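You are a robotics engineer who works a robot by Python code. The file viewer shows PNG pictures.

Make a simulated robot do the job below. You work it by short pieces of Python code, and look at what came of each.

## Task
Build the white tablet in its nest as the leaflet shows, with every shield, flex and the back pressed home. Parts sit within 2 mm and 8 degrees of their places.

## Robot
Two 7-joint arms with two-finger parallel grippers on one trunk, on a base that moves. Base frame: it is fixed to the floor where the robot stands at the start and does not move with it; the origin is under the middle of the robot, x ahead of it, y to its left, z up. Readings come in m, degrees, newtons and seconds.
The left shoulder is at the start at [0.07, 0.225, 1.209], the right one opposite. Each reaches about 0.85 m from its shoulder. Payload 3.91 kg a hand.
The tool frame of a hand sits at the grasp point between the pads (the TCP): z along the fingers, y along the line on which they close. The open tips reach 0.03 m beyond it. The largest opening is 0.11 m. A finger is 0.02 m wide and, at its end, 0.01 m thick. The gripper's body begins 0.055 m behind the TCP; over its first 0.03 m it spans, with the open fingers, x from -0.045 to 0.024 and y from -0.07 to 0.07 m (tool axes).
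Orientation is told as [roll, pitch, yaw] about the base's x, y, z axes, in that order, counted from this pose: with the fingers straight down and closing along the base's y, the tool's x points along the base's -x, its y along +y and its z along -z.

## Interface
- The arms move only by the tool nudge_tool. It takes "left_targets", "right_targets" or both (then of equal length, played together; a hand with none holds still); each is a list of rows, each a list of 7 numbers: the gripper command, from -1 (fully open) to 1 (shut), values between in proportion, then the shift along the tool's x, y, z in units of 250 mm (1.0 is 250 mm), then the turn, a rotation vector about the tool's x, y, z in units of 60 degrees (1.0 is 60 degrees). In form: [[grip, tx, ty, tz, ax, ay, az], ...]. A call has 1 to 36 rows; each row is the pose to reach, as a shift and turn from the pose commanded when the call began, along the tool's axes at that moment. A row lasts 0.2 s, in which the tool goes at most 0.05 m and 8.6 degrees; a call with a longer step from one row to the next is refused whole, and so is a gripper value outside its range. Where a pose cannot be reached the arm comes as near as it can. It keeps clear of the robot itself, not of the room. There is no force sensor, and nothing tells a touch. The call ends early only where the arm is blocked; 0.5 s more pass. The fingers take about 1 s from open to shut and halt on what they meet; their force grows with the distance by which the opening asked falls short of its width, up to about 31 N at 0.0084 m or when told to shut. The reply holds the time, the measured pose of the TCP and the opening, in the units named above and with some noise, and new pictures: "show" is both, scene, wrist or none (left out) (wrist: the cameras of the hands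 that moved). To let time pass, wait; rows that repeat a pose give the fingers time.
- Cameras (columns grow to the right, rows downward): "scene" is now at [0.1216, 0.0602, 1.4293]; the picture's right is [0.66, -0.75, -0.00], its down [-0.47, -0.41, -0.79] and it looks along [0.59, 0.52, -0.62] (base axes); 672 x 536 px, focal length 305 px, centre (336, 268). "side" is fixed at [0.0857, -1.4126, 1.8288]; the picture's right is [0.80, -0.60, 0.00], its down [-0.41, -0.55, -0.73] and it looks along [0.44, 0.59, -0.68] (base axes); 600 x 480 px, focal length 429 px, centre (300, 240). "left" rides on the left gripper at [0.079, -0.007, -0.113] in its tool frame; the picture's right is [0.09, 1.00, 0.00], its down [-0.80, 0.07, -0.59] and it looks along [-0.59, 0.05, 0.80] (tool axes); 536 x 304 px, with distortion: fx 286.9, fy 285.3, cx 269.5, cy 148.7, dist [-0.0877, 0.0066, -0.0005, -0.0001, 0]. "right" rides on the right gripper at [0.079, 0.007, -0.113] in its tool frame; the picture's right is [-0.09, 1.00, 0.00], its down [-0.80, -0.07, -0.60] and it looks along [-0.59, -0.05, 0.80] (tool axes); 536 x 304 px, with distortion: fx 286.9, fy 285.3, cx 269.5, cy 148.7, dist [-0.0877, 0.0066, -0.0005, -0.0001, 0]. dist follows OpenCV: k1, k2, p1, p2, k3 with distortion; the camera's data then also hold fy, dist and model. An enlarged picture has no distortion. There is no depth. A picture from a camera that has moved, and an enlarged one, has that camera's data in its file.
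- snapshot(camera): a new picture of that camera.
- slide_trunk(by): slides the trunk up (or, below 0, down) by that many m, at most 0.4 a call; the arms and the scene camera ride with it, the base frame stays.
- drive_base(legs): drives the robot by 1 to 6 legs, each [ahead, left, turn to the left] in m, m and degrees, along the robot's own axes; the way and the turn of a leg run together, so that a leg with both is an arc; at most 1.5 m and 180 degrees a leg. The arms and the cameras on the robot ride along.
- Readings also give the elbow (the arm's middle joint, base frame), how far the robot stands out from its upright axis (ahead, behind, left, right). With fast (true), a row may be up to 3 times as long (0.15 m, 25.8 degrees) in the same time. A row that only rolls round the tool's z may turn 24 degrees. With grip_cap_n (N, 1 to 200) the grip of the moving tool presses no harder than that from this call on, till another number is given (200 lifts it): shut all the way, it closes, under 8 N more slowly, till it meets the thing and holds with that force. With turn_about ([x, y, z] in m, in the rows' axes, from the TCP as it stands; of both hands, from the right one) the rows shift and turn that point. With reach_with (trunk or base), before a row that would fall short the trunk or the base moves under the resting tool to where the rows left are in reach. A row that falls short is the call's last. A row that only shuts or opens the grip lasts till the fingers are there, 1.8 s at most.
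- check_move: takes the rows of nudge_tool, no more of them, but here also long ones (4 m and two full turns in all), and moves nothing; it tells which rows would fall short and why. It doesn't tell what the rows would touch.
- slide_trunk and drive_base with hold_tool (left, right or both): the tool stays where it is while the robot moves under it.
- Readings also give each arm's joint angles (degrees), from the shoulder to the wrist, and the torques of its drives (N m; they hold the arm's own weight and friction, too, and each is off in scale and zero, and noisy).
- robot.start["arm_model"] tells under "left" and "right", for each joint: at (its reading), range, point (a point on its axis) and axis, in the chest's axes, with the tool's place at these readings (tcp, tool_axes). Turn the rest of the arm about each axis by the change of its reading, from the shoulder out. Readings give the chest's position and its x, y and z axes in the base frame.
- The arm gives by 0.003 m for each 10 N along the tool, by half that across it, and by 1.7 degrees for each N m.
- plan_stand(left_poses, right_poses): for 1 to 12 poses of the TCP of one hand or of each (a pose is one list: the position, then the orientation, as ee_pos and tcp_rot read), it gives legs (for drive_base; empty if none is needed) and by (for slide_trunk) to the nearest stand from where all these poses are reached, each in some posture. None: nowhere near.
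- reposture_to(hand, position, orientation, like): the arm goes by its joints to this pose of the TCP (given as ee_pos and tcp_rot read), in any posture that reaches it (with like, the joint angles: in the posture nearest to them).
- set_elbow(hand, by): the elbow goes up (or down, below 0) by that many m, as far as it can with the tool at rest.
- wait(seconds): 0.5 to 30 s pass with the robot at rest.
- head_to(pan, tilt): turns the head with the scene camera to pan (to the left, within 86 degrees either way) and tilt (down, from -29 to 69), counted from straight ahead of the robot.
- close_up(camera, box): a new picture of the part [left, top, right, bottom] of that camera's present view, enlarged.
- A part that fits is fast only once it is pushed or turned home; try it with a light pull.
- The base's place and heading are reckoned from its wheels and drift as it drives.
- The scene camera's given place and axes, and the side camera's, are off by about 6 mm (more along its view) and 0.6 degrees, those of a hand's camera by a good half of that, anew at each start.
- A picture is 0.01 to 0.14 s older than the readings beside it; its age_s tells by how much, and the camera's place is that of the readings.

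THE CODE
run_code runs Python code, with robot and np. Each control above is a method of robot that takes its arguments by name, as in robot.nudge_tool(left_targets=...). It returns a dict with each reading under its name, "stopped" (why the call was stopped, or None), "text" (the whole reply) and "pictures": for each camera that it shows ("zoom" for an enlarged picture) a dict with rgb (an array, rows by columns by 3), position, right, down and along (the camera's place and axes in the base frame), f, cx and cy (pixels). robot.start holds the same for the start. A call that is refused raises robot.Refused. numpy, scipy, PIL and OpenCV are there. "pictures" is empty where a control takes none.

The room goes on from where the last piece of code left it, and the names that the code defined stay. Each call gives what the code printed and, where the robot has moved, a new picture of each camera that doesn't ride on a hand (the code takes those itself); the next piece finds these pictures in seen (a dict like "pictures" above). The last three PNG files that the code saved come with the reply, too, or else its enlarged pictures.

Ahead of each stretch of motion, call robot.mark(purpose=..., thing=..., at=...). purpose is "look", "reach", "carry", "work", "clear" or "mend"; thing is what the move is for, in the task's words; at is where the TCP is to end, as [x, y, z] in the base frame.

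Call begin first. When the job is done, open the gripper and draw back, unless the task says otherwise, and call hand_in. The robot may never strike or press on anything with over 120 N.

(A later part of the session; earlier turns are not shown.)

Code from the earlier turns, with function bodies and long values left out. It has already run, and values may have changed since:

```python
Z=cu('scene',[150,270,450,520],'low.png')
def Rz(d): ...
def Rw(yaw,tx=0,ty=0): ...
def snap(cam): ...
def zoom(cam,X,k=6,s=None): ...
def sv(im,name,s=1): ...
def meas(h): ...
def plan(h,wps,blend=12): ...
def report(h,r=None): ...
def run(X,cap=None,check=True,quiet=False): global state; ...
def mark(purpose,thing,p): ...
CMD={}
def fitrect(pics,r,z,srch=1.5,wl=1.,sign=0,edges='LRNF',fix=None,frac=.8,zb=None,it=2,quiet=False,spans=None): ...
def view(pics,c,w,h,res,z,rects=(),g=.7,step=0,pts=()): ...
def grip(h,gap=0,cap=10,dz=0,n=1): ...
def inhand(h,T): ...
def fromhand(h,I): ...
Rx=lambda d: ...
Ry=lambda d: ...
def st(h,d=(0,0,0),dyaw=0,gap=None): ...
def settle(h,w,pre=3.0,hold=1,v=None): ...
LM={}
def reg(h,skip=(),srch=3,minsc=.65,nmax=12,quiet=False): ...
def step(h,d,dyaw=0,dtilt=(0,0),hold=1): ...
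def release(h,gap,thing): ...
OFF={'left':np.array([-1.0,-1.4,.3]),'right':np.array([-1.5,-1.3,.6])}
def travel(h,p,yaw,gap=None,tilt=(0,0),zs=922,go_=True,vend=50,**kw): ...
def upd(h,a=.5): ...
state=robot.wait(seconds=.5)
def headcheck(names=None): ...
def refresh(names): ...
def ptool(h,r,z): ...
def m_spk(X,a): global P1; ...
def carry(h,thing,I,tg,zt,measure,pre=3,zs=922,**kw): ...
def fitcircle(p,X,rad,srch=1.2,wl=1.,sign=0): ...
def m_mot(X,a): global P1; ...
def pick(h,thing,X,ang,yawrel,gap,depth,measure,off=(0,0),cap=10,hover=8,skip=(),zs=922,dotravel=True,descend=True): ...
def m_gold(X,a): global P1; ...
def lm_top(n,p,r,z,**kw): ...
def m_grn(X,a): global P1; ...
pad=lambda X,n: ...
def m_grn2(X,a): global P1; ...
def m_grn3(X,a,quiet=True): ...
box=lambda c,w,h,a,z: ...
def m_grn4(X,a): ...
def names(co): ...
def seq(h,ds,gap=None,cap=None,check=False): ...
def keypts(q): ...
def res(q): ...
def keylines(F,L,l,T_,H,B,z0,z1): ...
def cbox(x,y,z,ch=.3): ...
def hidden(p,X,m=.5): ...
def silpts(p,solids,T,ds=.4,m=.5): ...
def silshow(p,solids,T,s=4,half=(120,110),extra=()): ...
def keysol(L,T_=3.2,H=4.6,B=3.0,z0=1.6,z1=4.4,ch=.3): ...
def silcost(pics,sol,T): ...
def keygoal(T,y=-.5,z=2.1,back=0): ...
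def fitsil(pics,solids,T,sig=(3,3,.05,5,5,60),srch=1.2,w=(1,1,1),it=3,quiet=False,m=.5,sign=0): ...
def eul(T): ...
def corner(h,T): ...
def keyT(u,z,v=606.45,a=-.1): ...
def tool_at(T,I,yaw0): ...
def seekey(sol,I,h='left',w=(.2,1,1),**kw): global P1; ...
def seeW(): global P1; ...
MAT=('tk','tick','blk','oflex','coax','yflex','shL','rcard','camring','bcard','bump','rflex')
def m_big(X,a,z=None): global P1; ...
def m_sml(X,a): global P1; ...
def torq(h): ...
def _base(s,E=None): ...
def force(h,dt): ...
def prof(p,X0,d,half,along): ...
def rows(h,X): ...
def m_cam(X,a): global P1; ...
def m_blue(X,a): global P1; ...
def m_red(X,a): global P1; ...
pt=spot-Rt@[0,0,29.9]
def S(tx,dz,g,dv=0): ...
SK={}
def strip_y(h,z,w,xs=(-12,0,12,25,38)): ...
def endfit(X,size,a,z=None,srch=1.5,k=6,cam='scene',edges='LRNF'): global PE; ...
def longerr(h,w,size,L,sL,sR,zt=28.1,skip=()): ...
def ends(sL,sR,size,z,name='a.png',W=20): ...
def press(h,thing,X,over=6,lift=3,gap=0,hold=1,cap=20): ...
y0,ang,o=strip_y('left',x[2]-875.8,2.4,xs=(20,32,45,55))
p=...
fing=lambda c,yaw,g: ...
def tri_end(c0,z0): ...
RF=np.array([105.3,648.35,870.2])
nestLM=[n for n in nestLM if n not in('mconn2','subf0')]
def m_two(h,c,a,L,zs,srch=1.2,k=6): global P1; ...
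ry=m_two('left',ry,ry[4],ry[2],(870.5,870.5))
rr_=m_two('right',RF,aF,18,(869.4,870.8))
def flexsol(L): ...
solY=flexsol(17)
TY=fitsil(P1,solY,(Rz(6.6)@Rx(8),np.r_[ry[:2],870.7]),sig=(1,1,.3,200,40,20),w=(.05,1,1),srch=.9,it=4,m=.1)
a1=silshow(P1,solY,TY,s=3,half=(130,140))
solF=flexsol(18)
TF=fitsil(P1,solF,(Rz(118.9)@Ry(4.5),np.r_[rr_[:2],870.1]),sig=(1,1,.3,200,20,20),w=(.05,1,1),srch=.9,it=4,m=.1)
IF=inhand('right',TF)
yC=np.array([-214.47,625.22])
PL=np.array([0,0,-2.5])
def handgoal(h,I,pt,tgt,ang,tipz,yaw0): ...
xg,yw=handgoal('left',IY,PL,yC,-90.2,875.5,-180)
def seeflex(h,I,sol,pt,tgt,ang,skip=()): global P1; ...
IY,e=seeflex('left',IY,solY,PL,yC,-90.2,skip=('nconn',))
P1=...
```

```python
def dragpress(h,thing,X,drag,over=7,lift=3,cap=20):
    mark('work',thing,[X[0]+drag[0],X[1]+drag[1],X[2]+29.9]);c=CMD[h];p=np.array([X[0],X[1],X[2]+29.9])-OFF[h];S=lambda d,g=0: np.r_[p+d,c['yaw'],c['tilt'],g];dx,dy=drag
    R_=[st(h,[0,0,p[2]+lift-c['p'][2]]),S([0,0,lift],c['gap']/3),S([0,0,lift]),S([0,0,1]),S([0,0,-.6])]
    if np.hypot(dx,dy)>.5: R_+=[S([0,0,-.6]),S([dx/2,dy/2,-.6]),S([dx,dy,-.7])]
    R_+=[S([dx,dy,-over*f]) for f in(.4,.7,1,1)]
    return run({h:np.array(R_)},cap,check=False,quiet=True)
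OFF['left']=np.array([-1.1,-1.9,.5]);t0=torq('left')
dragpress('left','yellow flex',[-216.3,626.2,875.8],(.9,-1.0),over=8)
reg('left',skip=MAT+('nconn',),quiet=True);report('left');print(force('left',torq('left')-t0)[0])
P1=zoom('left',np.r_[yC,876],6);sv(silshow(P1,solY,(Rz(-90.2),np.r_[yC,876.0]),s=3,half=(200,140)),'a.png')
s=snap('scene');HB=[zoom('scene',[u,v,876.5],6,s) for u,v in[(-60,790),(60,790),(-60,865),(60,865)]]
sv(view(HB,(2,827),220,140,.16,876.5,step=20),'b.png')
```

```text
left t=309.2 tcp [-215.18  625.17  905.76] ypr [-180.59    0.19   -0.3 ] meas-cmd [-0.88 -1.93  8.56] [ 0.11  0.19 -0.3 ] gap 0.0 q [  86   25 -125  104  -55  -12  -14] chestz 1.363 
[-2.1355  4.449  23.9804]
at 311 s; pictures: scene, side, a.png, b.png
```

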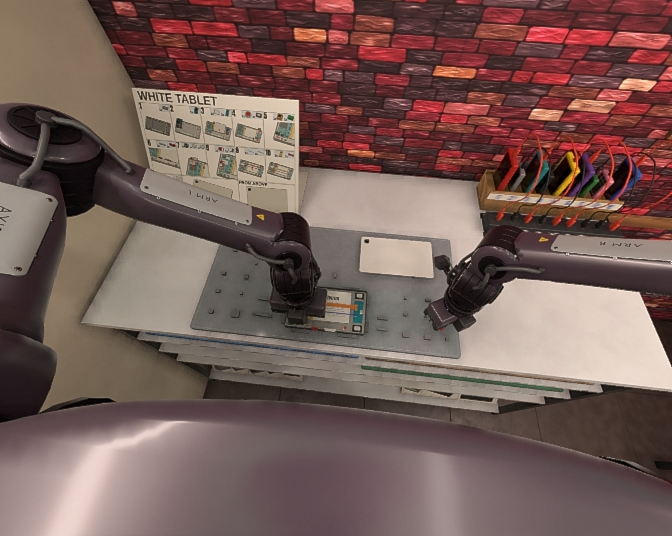

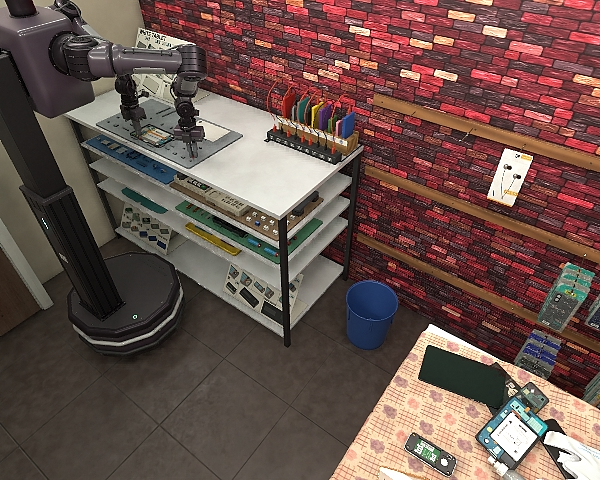

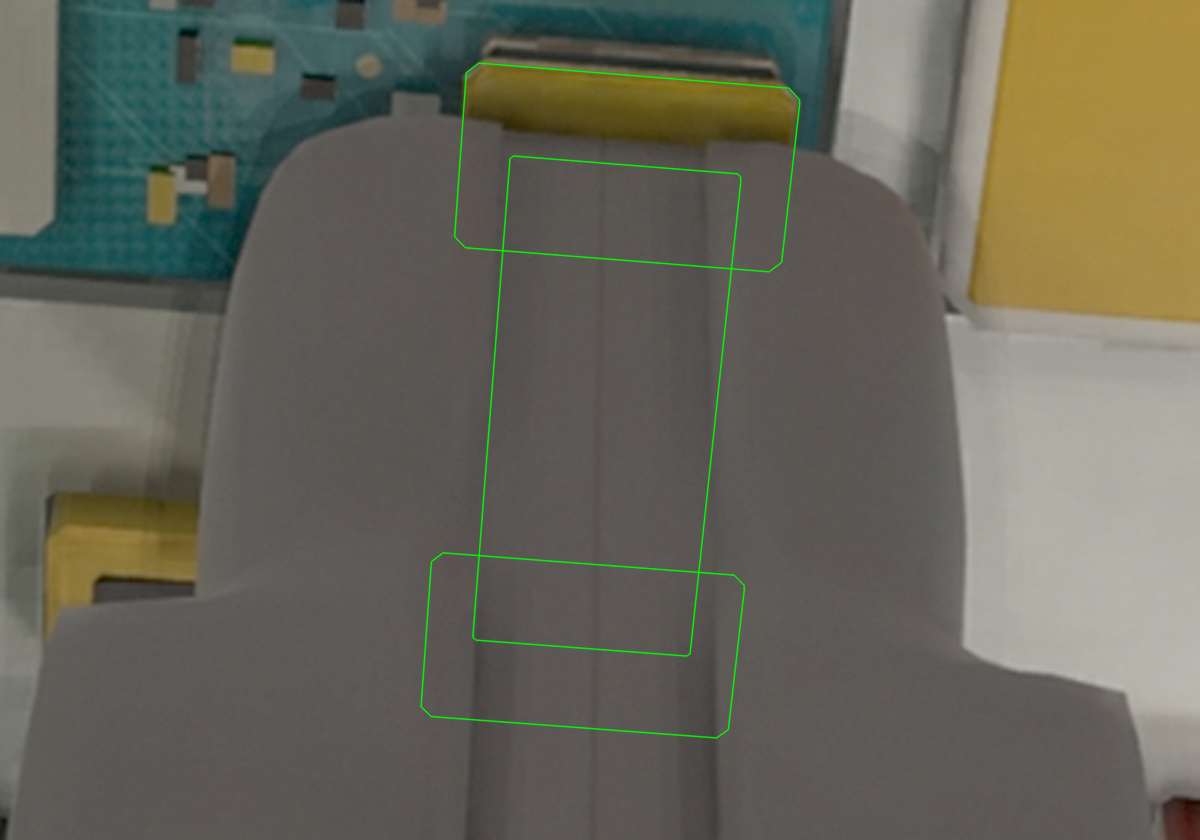

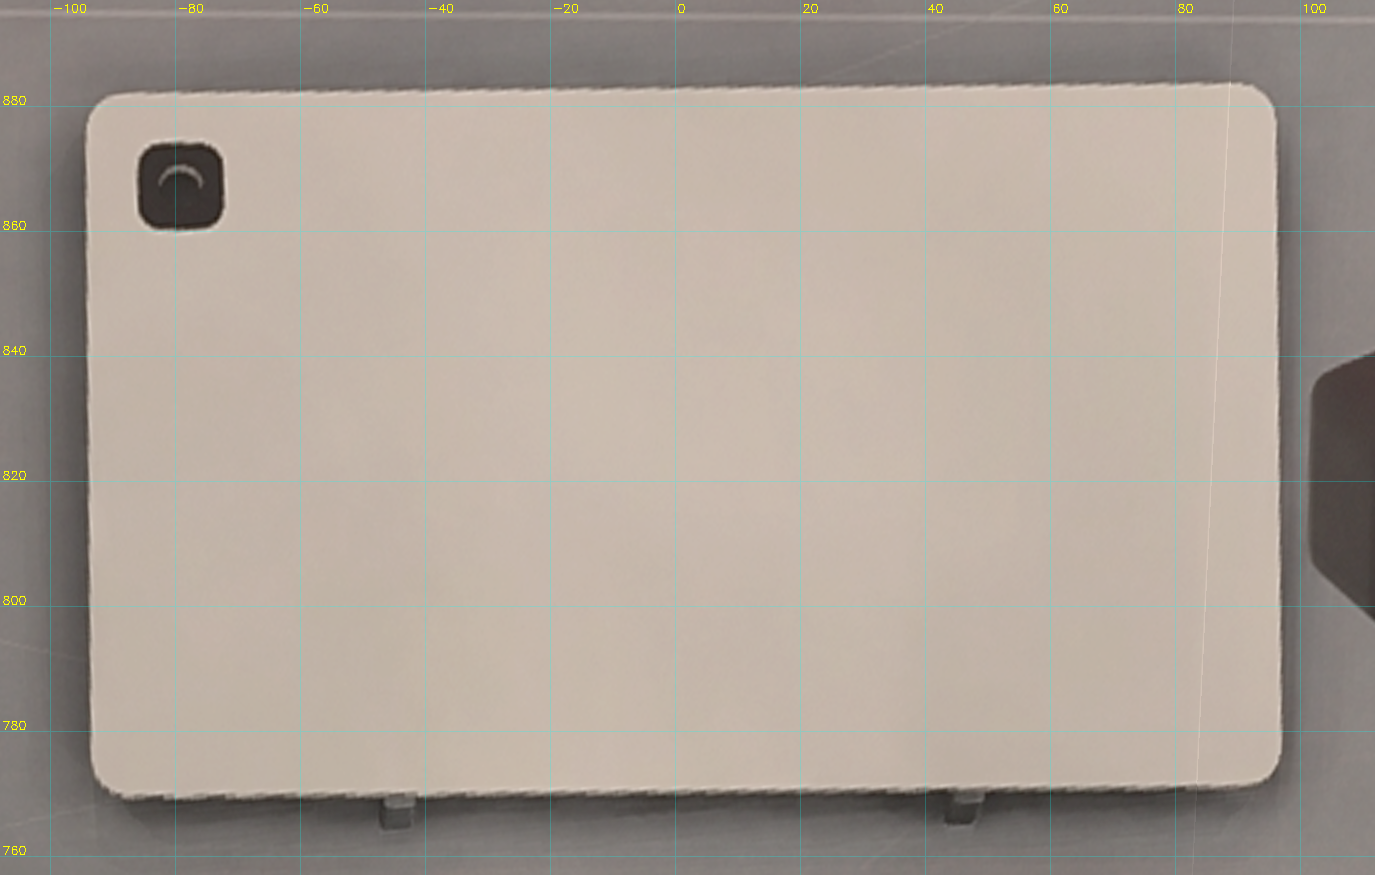

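```python
solB=[cbox((-95,95),(-56,56),(-1.3,0),.35)]
rbk=fitrect(HB,[1.5,826.6,190,112,.55],876.5,1.5,zb=875.3,frac=.8,sign=1)
mark('clear','yellow flex',[-370,720,935]);OFF['left']=np.array([-.3,-1.5,.2])
travel('left',[-370,720,930],-130,20,zs=922,quiet=True)
s=snap('scene');LM.pop('nconn');nestLM.remove('nconn');headcheck(nestLM);refresh(nestLM)
pb=zoom('scene',[-205,660,873],6,s)
SK['rL']=fitrect(pb,SK['rL'],873.4,1.2,frac=.6,sign=-1,fix=[4]);SK['rR']=fitrect(pb,SK['rR'],875.15,1.2,frac=.6,sign=-1,fix=[4])
Ty=fitsil(pb,solY,(Rz(-90.2),np.r_[yC,876.0]),sig=(1,1,.02,5,5,40),w=(.05,1,1),srch=1.0,it=4)
print('yellow far end minus socket rL',Ty[1][:2]+[0,8.5]-SK['rL'][:2],'nominal',[-1.2,-59.0])
reg('right',quiet=True);x,R=meas('right');P1=zoom('right',RF,6);T=fromhand('right',(IF[0],np.array([-1.1,0,27.9])))
TF=fitsil(P1,solF,T,sig=(1,.5,.2,100,20,20),w=(.05,1,1),srch=.9,it=4,m=.1);IF=inhand('right',TF);print(IF[1],eul(IF))
sv(silshow(P1,solF,TF,s=3,half=(130,140)),'a.png');sv(view(pb,(-205,655),50,100,.1,876,step=10),'b.png')
```

```text
rect [  1.33 827.05 190.39 111.71   0.51] res {'F': (40, 0.03), 'L': (20, 0.01), 'N': (40, 0.05), 'R': (20, 0.02)}
{'batf0': (0.98, (0.0, 0.2)), 'batf1': (0.98, (0.1, 0.1)), 'batf4': (0.98, (0.0, 0.2)), 'mconn1': (0.93, (-0.5, 0.3)), 'subf3': (0.79, (-0.0, 0.1)), 'spk1': (0.98, (0.1, 0.1)), 'spk2': (0.94, (0.0, 0.1)), 'mot': (0.74, (-0.0, 0.2)), 'blkA': (0.96, (0.0, 0.1)), 'blkB': (0.98, (-0.1, 0.1)), 'goldin': (0.86, (-0.1, 0.2)), 'grn': (0.89, (-0.1, 0.2)), 'redkey': (0.92, (-0.1, 0.2)), 'camin': (0.94, (-0.5, 0.3)), 'bluein': (0.89, (-0.5, 0.3)), 'redin': (0.92, (-0.5, 0.3))}
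rect [-213.67  693.09    3.18    6.94    0.  ] res {'F': (10, 0.05), 'L': (10, 0.08), 'N': (10, 0.02), 'R': (10, 0.06)}
rect [-195.47  692.67    5.86    9.92    0.  ] res {'F': (10, 0.08), 'L': (10, 0.08), 'N': (10, 0.08), 'R': (10, 0.08)}
sil [-214.9   625.79  876.  ] zyx [-89.98   0.08  -0.  ] n 145 med 0.089
yellow far end minus socket rL [ -1.225  -58.8039] nominal [-1.2, -59.0]
sil [104.01 648.28 870.74] zyx [119.51   4.23   0.21] n 111 med 0.004
[-1.0076 -0.0373 27.9063] [  -0.187    -4.1852 -179.8984]
at 315 s; pictures: scene, side, a.png, b.png
```

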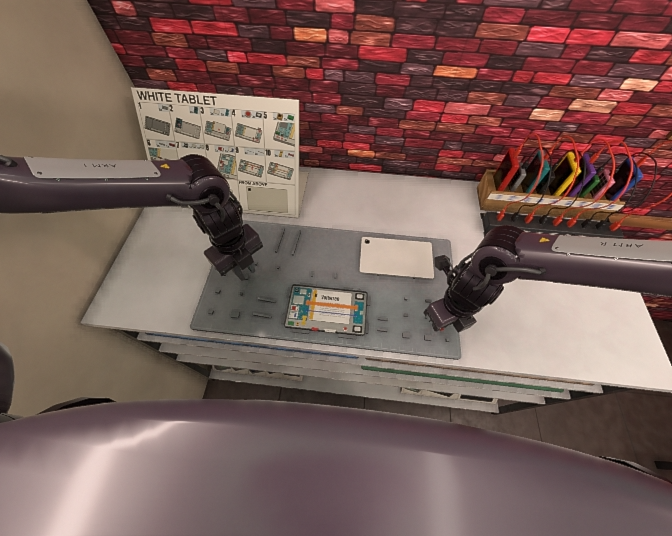

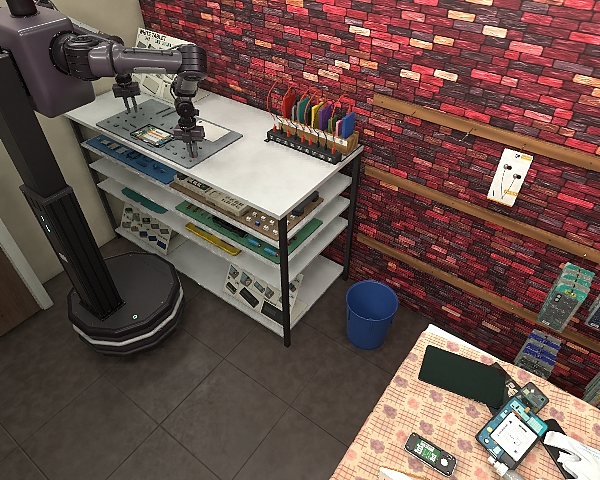

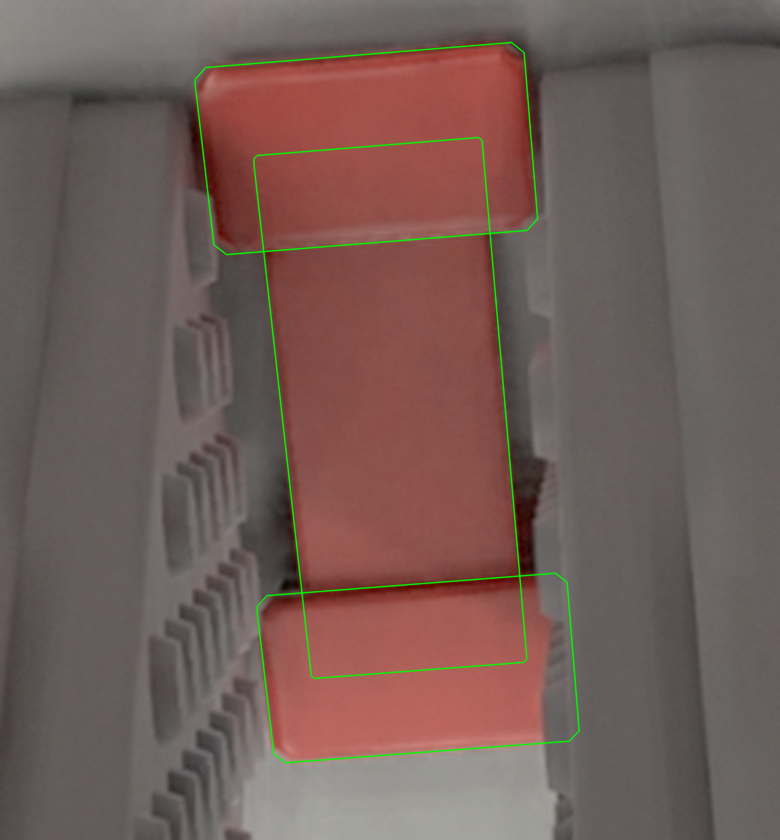

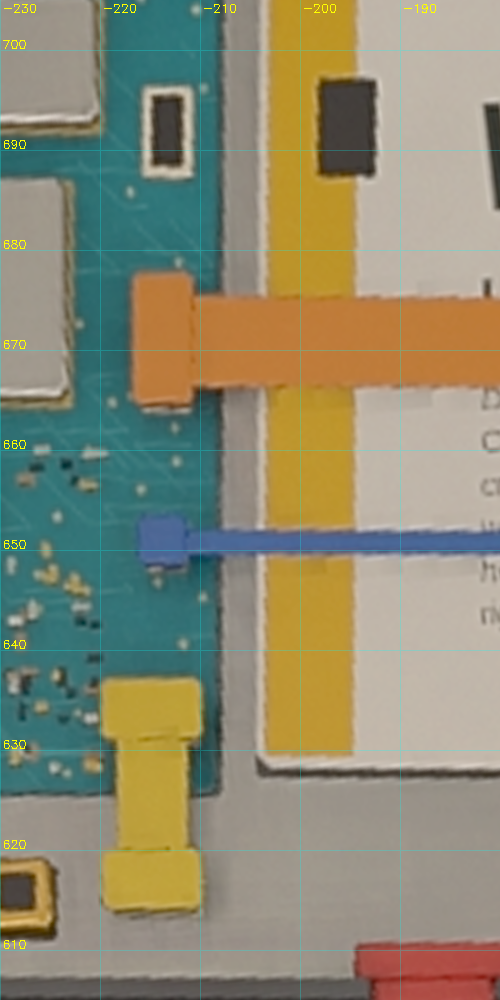

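```python
import inspect
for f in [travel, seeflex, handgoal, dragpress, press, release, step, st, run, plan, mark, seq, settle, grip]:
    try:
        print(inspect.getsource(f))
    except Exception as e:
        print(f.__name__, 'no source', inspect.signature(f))
print(CMD, OFF)
print(IF, solF)
print(SK)
```

```text
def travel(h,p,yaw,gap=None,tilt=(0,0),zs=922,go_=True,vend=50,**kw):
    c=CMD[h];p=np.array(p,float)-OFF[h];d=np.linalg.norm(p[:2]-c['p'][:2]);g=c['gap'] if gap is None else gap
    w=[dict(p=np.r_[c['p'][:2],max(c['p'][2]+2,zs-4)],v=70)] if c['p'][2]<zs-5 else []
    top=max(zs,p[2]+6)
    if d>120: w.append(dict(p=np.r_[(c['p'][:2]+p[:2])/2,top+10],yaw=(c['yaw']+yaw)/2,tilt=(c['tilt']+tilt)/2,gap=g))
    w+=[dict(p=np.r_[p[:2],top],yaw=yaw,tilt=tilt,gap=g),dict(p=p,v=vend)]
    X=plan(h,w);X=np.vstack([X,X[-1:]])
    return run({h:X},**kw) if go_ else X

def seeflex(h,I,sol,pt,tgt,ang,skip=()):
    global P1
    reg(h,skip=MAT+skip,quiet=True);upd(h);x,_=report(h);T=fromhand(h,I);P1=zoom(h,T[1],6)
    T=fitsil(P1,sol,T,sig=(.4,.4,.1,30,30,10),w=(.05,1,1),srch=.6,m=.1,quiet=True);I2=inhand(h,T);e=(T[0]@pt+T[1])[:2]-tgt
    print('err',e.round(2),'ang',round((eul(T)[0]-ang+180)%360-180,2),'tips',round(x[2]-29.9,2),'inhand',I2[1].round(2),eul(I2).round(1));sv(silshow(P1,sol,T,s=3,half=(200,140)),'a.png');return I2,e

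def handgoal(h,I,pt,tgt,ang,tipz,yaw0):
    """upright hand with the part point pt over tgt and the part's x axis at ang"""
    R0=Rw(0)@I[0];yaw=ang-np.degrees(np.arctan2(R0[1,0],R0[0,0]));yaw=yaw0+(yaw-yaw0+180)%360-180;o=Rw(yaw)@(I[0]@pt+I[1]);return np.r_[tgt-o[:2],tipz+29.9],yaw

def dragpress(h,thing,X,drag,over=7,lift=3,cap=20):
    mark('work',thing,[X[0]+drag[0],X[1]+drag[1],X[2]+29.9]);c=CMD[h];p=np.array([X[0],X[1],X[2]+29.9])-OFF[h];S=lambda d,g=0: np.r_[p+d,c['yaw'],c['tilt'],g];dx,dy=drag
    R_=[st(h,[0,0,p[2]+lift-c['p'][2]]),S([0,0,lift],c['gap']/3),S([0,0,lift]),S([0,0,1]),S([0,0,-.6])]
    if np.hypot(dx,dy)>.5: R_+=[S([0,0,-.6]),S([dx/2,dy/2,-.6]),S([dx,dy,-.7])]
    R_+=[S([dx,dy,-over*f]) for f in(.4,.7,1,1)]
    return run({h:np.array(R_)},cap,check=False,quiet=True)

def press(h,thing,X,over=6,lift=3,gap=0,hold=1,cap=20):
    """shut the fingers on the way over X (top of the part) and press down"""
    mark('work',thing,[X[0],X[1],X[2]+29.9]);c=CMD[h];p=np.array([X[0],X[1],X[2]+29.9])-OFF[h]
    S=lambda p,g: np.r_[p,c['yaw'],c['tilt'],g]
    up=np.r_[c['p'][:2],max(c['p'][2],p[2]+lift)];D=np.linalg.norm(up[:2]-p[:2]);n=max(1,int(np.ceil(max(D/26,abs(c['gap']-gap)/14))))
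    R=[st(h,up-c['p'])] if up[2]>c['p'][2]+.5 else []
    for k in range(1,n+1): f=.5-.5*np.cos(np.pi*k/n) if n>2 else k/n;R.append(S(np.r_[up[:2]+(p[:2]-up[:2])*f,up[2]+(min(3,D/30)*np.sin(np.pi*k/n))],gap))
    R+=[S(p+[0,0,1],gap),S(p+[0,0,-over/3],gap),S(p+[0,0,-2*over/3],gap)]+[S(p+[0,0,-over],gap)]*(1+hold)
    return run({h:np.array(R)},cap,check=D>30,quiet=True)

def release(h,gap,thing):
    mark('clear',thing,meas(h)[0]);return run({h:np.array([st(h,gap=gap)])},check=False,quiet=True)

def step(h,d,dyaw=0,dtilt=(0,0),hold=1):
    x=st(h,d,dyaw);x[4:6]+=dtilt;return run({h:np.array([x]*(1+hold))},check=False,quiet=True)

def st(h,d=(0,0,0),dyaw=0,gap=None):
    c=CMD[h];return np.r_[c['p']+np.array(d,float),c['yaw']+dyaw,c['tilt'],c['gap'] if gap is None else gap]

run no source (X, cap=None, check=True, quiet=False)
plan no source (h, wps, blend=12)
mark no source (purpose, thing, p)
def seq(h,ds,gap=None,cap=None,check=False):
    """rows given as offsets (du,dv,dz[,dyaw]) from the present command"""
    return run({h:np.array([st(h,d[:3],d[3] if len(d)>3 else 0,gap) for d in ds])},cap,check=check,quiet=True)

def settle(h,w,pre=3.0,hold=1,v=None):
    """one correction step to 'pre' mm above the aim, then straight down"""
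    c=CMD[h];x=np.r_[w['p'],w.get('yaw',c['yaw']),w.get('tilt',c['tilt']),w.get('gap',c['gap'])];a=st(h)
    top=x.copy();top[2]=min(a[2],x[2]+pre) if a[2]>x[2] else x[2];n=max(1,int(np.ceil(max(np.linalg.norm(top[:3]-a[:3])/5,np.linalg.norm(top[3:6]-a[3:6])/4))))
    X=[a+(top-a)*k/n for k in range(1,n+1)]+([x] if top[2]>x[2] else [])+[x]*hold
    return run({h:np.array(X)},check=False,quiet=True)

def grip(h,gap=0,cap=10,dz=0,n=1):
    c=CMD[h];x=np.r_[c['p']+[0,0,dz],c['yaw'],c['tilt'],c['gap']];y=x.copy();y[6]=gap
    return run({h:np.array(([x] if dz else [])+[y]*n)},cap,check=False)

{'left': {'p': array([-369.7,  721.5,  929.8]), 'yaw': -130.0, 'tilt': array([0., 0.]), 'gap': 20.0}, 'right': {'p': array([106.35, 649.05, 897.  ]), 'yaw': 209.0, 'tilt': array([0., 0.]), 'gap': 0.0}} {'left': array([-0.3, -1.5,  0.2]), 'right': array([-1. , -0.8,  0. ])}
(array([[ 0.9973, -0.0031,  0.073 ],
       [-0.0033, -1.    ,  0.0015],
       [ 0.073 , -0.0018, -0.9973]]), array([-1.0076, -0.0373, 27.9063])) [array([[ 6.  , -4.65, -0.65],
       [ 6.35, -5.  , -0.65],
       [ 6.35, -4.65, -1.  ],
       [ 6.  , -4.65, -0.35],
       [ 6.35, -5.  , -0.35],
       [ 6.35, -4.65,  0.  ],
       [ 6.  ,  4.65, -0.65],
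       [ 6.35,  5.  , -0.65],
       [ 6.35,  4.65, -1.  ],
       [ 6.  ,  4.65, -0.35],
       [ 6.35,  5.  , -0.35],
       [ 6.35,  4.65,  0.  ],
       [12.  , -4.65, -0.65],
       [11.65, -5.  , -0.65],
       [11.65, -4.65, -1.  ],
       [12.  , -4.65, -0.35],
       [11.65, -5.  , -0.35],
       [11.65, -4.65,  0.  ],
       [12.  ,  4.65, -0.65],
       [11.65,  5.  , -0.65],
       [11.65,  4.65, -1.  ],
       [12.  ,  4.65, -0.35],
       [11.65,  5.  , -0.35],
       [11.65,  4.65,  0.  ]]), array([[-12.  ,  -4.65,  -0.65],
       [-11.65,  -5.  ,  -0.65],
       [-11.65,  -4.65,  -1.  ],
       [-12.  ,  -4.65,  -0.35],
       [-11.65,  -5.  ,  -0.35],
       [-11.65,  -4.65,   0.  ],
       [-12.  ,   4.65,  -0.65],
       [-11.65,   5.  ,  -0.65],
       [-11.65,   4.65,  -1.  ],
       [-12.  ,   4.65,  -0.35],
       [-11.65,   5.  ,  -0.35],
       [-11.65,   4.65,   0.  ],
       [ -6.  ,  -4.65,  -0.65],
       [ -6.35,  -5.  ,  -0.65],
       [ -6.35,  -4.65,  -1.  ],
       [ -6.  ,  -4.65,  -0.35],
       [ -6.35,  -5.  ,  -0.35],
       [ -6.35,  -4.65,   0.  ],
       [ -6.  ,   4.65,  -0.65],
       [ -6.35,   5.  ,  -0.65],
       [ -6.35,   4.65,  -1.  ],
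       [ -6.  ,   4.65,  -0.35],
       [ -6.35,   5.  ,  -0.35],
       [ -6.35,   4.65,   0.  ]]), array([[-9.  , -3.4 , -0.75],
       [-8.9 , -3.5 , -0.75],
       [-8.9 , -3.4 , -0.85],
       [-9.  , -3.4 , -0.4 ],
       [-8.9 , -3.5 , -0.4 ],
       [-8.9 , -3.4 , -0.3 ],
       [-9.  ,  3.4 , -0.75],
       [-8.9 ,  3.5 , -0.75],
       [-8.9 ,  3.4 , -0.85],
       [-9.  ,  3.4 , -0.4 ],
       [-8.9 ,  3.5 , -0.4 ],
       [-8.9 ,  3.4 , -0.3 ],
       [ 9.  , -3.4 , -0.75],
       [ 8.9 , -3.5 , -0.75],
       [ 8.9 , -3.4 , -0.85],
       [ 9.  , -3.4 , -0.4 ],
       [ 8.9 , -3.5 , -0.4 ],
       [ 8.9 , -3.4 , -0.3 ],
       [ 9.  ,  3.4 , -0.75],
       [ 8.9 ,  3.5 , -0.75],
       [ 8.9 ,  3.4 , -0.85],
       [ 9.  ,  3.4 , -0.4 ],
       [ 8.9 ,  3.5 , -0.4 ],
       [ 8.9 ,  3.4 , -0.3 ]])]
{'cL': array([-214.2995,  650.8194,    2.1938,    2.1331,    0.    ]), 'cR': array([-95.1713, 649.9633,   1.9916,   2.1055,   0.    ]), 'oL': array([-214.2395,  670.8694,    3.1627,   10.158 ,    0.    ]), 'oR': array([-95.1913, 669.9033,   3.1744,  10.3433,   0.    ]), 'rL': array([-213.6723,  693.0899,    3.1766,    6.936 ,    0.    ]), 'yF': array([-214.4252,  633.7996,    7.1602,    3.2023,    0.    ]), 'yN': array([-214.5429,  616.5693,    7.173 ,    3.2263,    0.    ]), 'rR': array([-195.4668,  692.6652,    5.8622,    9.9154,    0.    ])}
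at 315 s; pictures: none, as the robot has not moved
```

```python
print([k for k in ('pt','tgt','ang') if k in globals()], pt, tgt, ang)
pt=np.array([0,0,0.]);tgt=np.array([-204.6,692.95]);ang=-0.5
xg,yw=handgoal('right',IF,pt,tgt,ang,876.3,90);print(xg,yw)
# where would the part's ends lie
R=Rw(yw)@IF[0];o=xg+Rw(yw)@IF[1]
for q in([9,0,-1],[-9,0,-1],[12,0,0],[-12,0,0]): print(q,(R@np.array(q)+o).round(2))
print(meas('right'),meas('left'))
p=snap('scene');sv(view([p],(-200,670),130,130,6,875),'a.png') if False else None
Z=zoom('scene',[-204,680,875],6);sv(Z['rgb'],'a.png')
```

```text
Traceback (most recent call last):
  File "code206", line 1, in <module>
    print([k for k in ('pt','tgt','ang') if k in globals()], pt, tgt, ang)
                                                                 ^^^
NameError: name 'tgt' is not defined
at 315 s; pictures: none, as the robot has not moved
```

```python
pt=np.array([0,0,0.]);tgt=np.array([-204.6,692.95]);ang=-0.5
xg,yw=handgoal('right',IF,pt,tgt,ang,876.3,90);print(xg,yw)
R_=Rw(yw)@IF[0];o_=xg+Rw(yw)@IF[1]
for q_ in([9,0,-1],[-9,0,-1],[12,0,0],[-12,0,0]): print(q_,(R_@np.array(q_)+o_).round(2))
print(meas('right'),meas('left'))
Z=zoom('scene',[-204,680,875],6);sv(Z['rgb'],'a.png')
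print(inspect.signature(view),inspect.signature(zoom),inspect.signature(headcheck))
```

```text
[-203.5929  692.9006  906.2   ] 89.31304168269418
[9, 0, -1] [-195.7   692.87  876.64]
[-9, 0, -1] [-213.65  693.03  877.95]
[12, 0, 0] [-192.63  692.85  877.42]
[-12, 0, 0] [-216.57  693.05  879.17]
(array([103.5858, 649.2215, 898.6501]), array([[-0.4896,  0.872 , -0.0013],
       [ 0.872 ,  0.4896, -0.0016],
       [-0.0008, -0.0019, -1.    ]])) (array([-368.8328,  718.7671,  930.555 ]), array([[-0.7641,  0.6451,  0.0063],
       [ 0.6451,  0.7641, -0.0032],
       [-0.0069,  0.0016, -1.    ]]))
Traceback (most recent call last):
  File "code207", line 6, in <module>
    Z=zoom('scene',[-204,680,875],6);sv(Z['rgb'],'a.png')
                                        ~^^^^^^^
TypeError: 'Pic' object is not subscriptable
at 315 s; pictures: 3725_zoom.png
```

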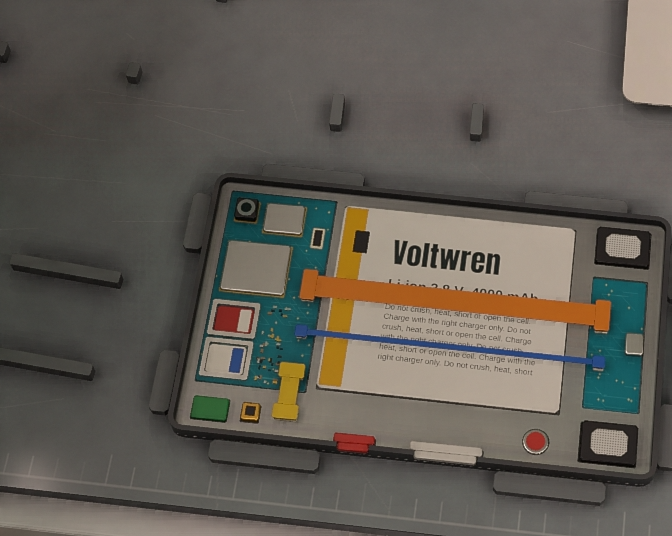

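```python
OFF['right']=np.array([-1.1,-1.5,1.5])
mark('carry','red flex',xg)
r=travel('right',xg+[0,0,2.3],yw,vend=40)
IF2,e=seeflex('right',IF,solF,pt,tgt,ang,skip=('mconn1','batf4'))
```

```text
right t=320.2 tcp [-204.95  692.87  906.26] ypr [89.49 -0.1  -0.05] meas-cmd [-2.45 -1.53 -0.74] [ 0.18 -0.1  -0.05] gap 9.5 q [ 69  -7 -99  59 -74 -15  66] chestz 1.364 
right t=320.2 tcp [-203.96  693.34  906.95] ypr [89.46 -0.11 -0.05] meas-cmd [-1.47 -1.06 -0.05] [ 0.14 -0.11 -0.05] gap 9.5 q [ 69  -7 -99  59 -74 -15  66] chestz 1.364 
err [-0.36  0.39] ang 0.19 tips 877.05 inhand [-0.97 -0.04 27.91] [  -0.2   -4.4 -179.7]
at 320 s; pictures: scene, side, a.png
```

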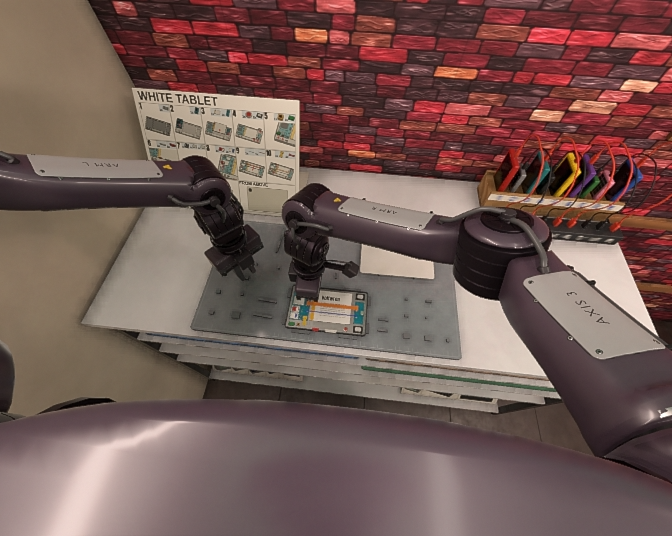

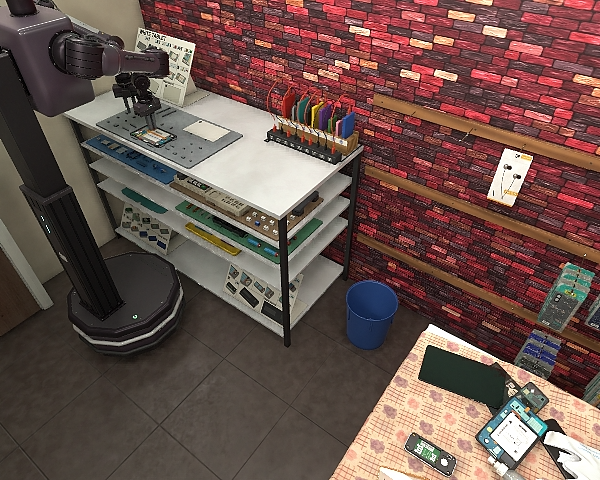

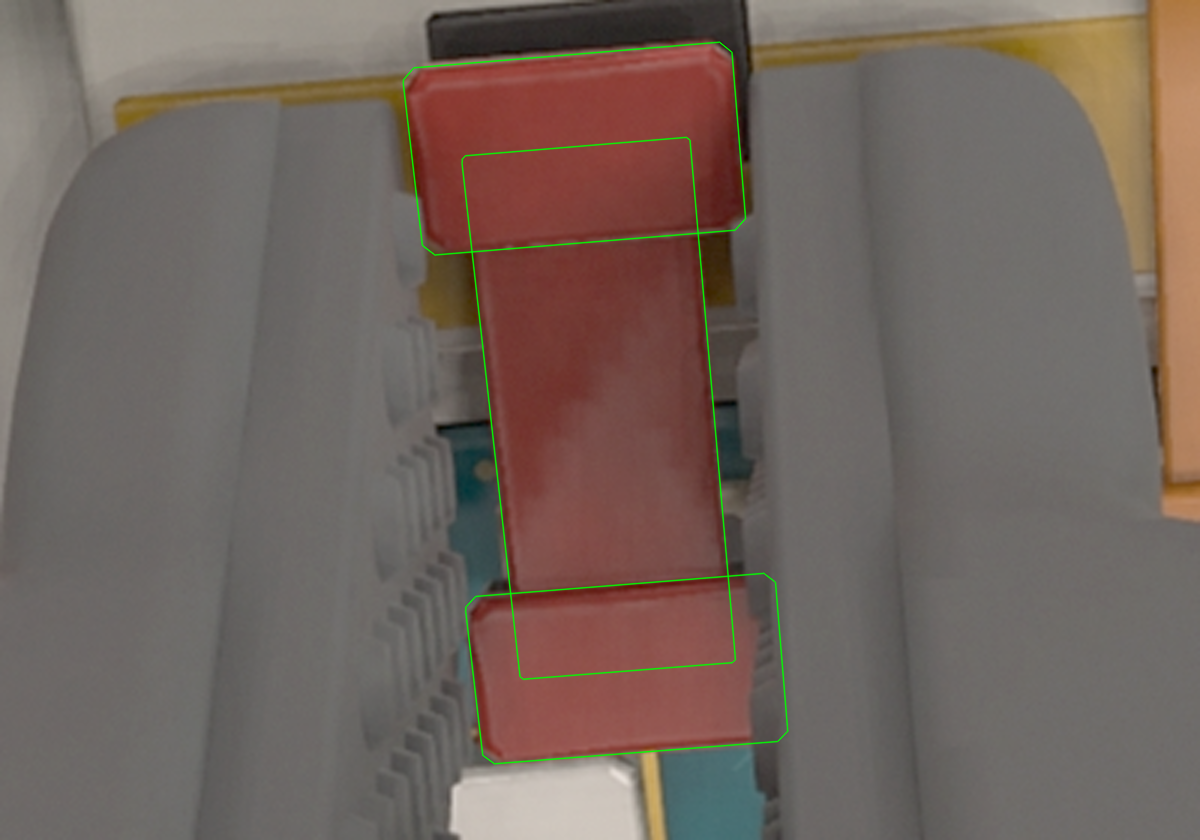

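```python
mark('carry','red flex',xg)
r=step('right',[0.35,-0.35,-1.0])
IF2,e=seeflex('right',IF,solF,pt,tgt,ang,skip=('mconn1','batf4'))
```

```text
right t=320.7 tcp [-203.85  692.7   906.39] ypr [89.48 -0.01 -0.03] meas-cmd [-1.71 -1.35  0.39] [ 0.16 -0.01 -0.03] gap 9.5 q [ 69  -7 -99  59 -74 -15  66] chestz 1.364 
err [-0.24 -0.21] ang 0.19 tips 876.49 inhand [-0.97 -0.03 27.91] [  -0.2   -4.4 -179.8]
at 321 s; pictures: scene, side, a.png
```

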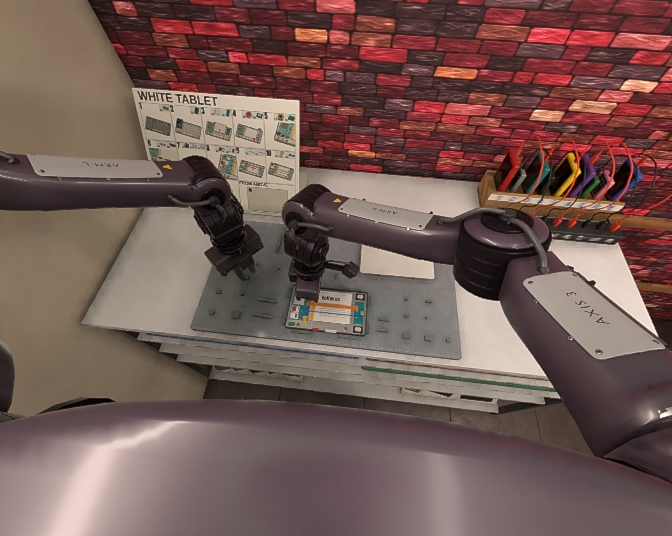

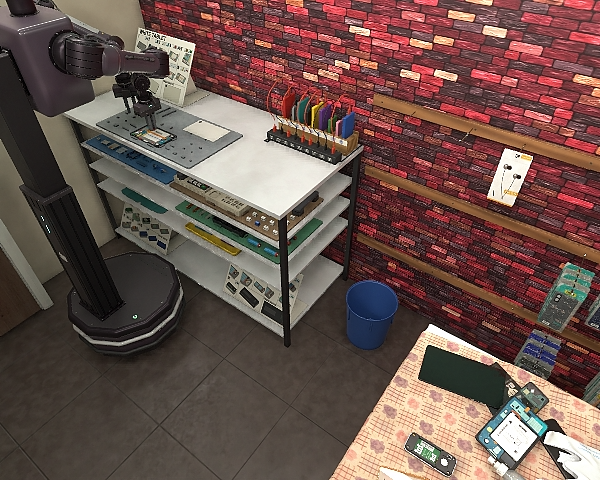

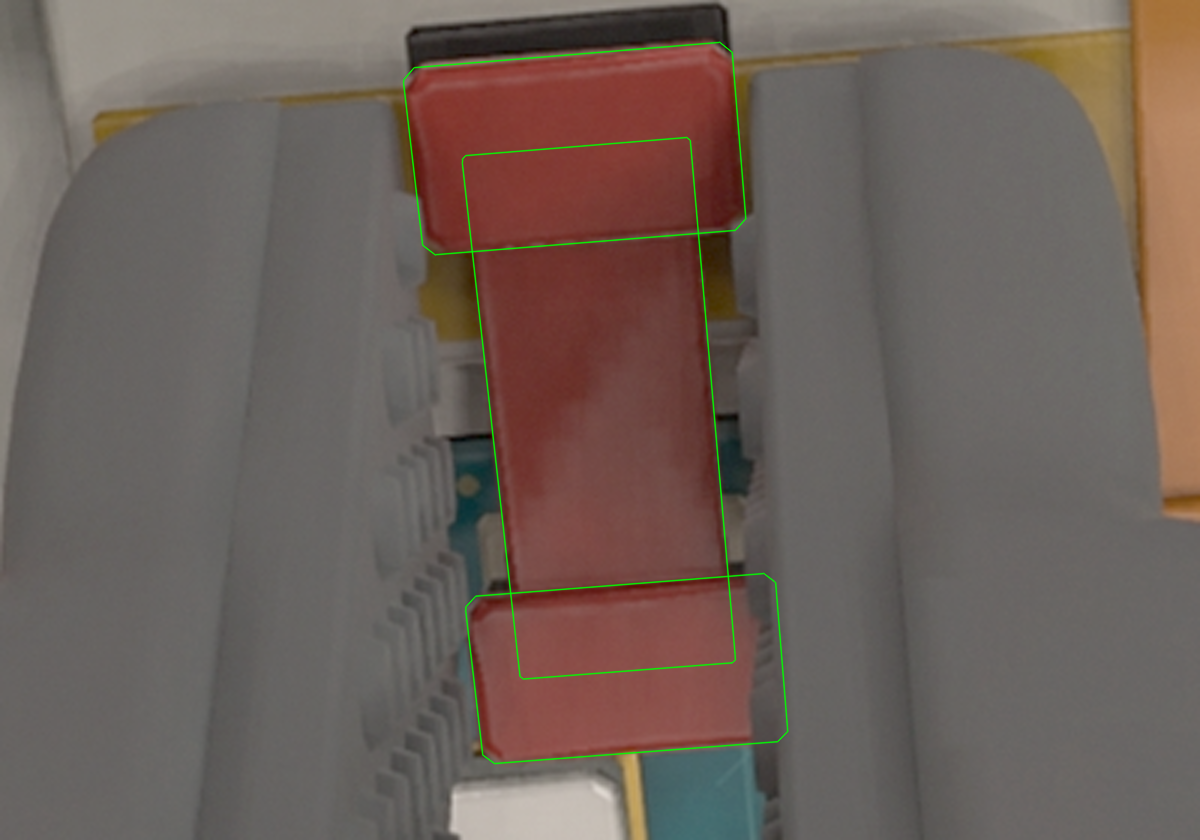

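```python
r=release('right',13.5,'red flex')
reg('right',skip=MAT+('mconn1','batf4'),quiet=True);upd('right');report('right')
P1=zoom('right',[tgt[0],tgt[1],876],6)
from scipy.spatial.transform import Rotation as Rot
T0=(Rot.from_euler('z',ang,degrees=True).as_matrix(),np.array([tgt[0],tgt[1],876.0]))
sv(silshow(P1,solF,T0,s=3,half=(200,140)),'b.png')
T=fitsil(P1,solF,T0,sig=(1,1,.1,30,30,10),w=(.05,1,1),srch=1.0,m=.1,quiet=True);print(T[1].round(2),eul(T).round(2))
sv(silshow(P1,solF,T,s=3,half=(200,140)),'a.png')
```

```text
right t=321.5 tcp [-203.86  693.11  906.52] ypr [89.48 -0.07  0.02] meas-cmd [-1.72 -0.94  0.52] [ 0.17 -0.07  0.02] gap 13.3 q [ 69  -7 -99  59 -74 -15  66] chestz 1.364 
[-204.46  692.9   875.99] [-0.23  0.11  0.28]
at 322 s; pictures: scene, side, b.png, a.png
```

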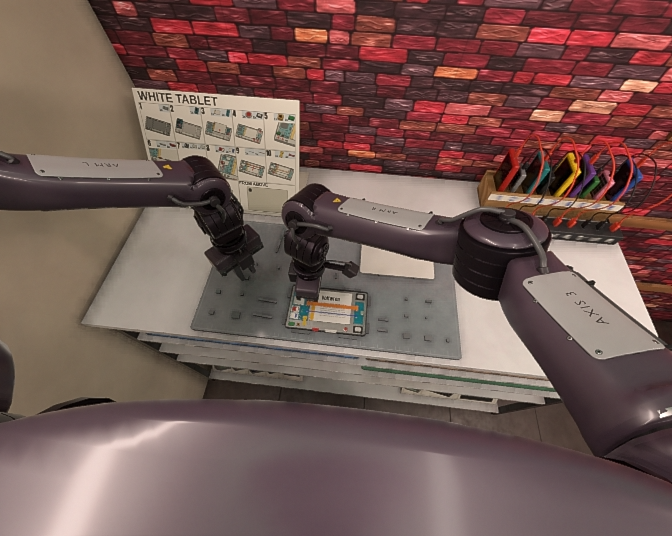

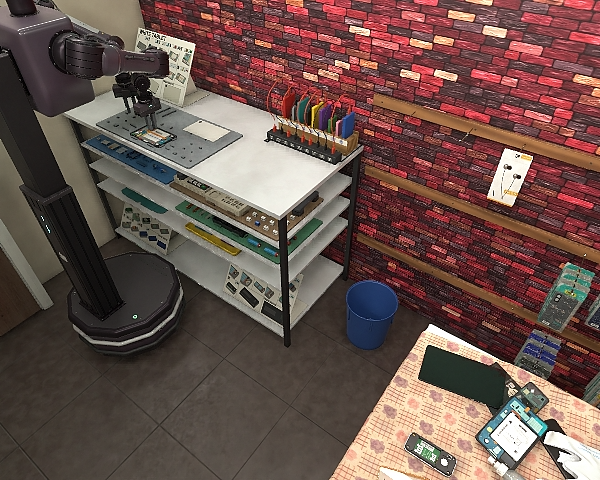

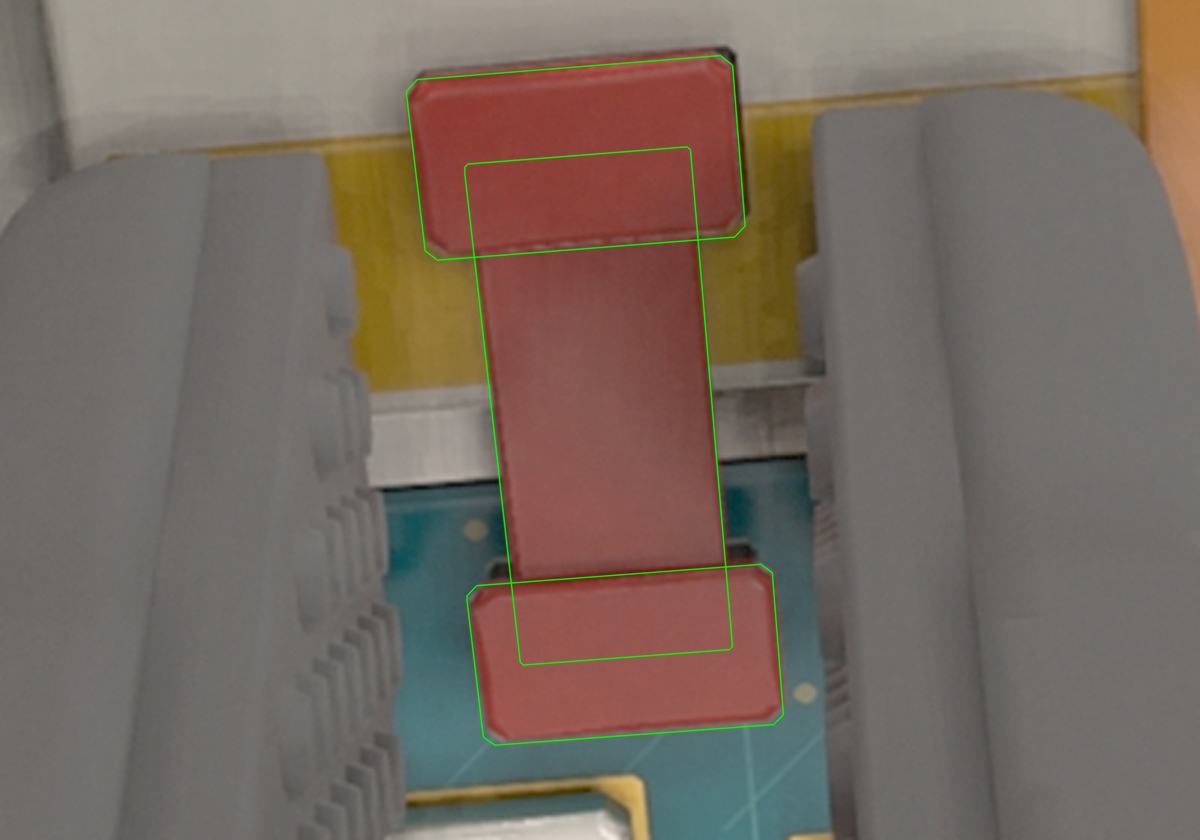

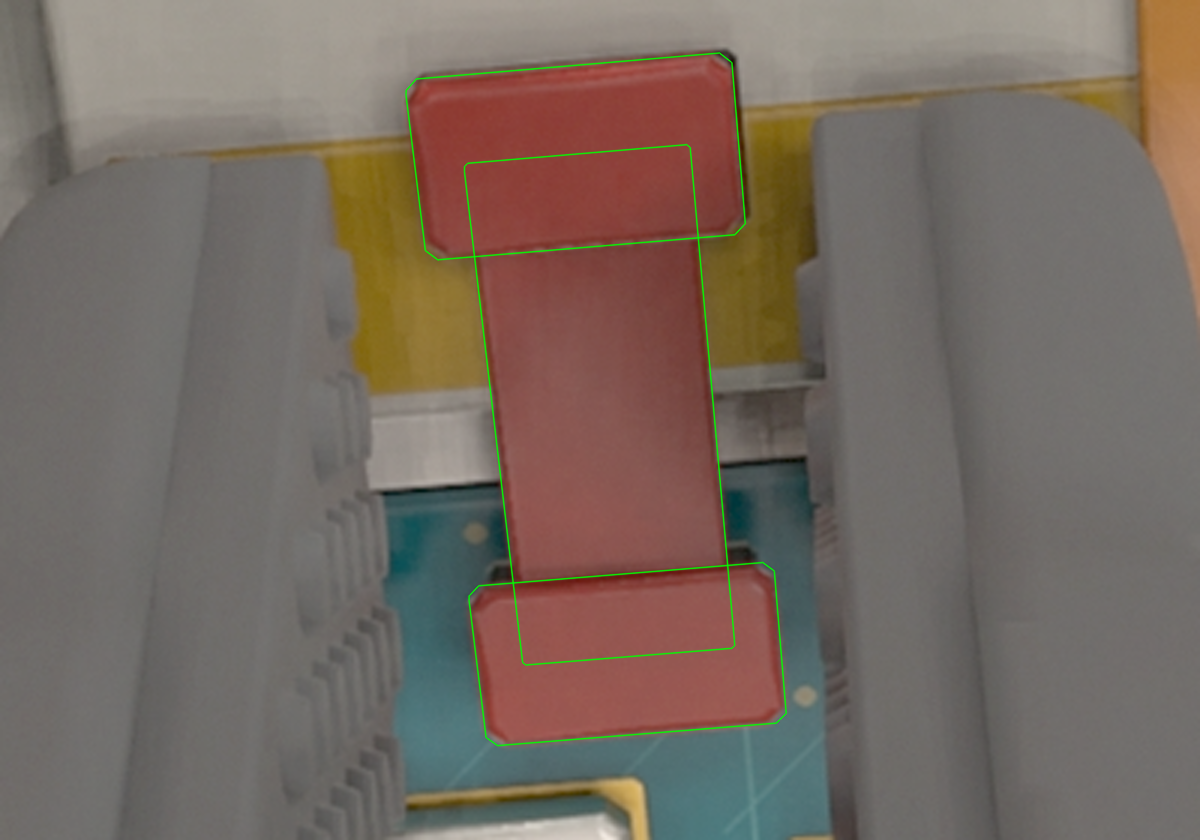

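```python
T_before=T
t0=torq('right')
OFF['right']=np.array([-1.6,-1.1,0.5])
r=dragpress('right','red flex',[-204.6,692.95,875.9],(0,0),over=8.5)
print(force('right',torq('right')-t0)[0].round(1));report('right')
```

```text
[-2.  -3.7 18.5]
right t=323.7 tcp [-205.14  693.13  905.08] ypr [89.56  0.37  0.26] meas-cmd [-2.14 -0.92  8.28] [0.25 0.37 0.26] gap 0.0 q [ 68  -8 -99  58 -73 -16  66] chestz 1.364
at 324 s; pictures: scene, side
```

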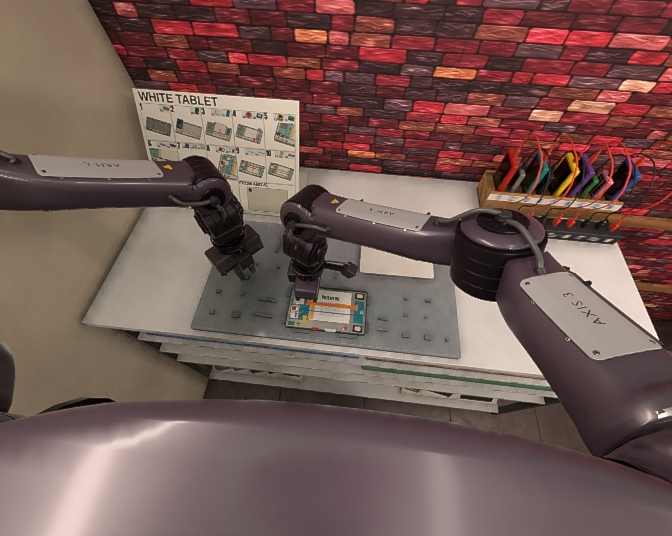

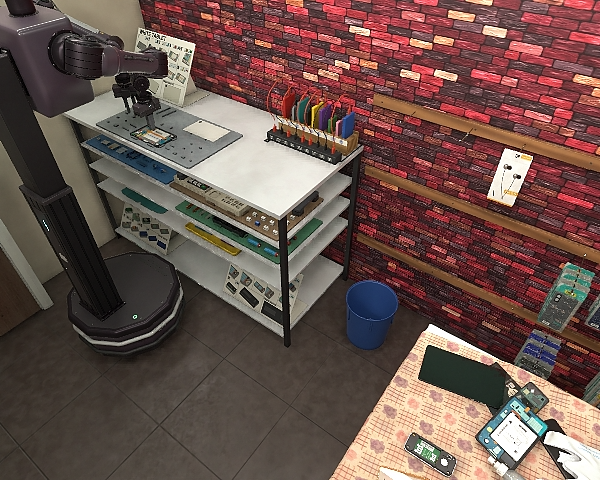

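```python
mark('work','red flex',[-204.6,692.95,905])
r=step('right',[0,0,-3.0])
print(force('right',torq('right')-t0)[0].round(1));report('right')
```

```text
[-2.7 -4.9 25.7]
right t=324.3 tcp [-205.28  693.15  905.03] ypr [89.57  0.4   0.31] meas-cmd [-2.28 -0.9  11.23] [0.26 0.4  0.31] gap 0.0 q [ 68  -8 -99  58 -73 -15  66] chestz 1.365
at 324 s; pictures: scene, side
```

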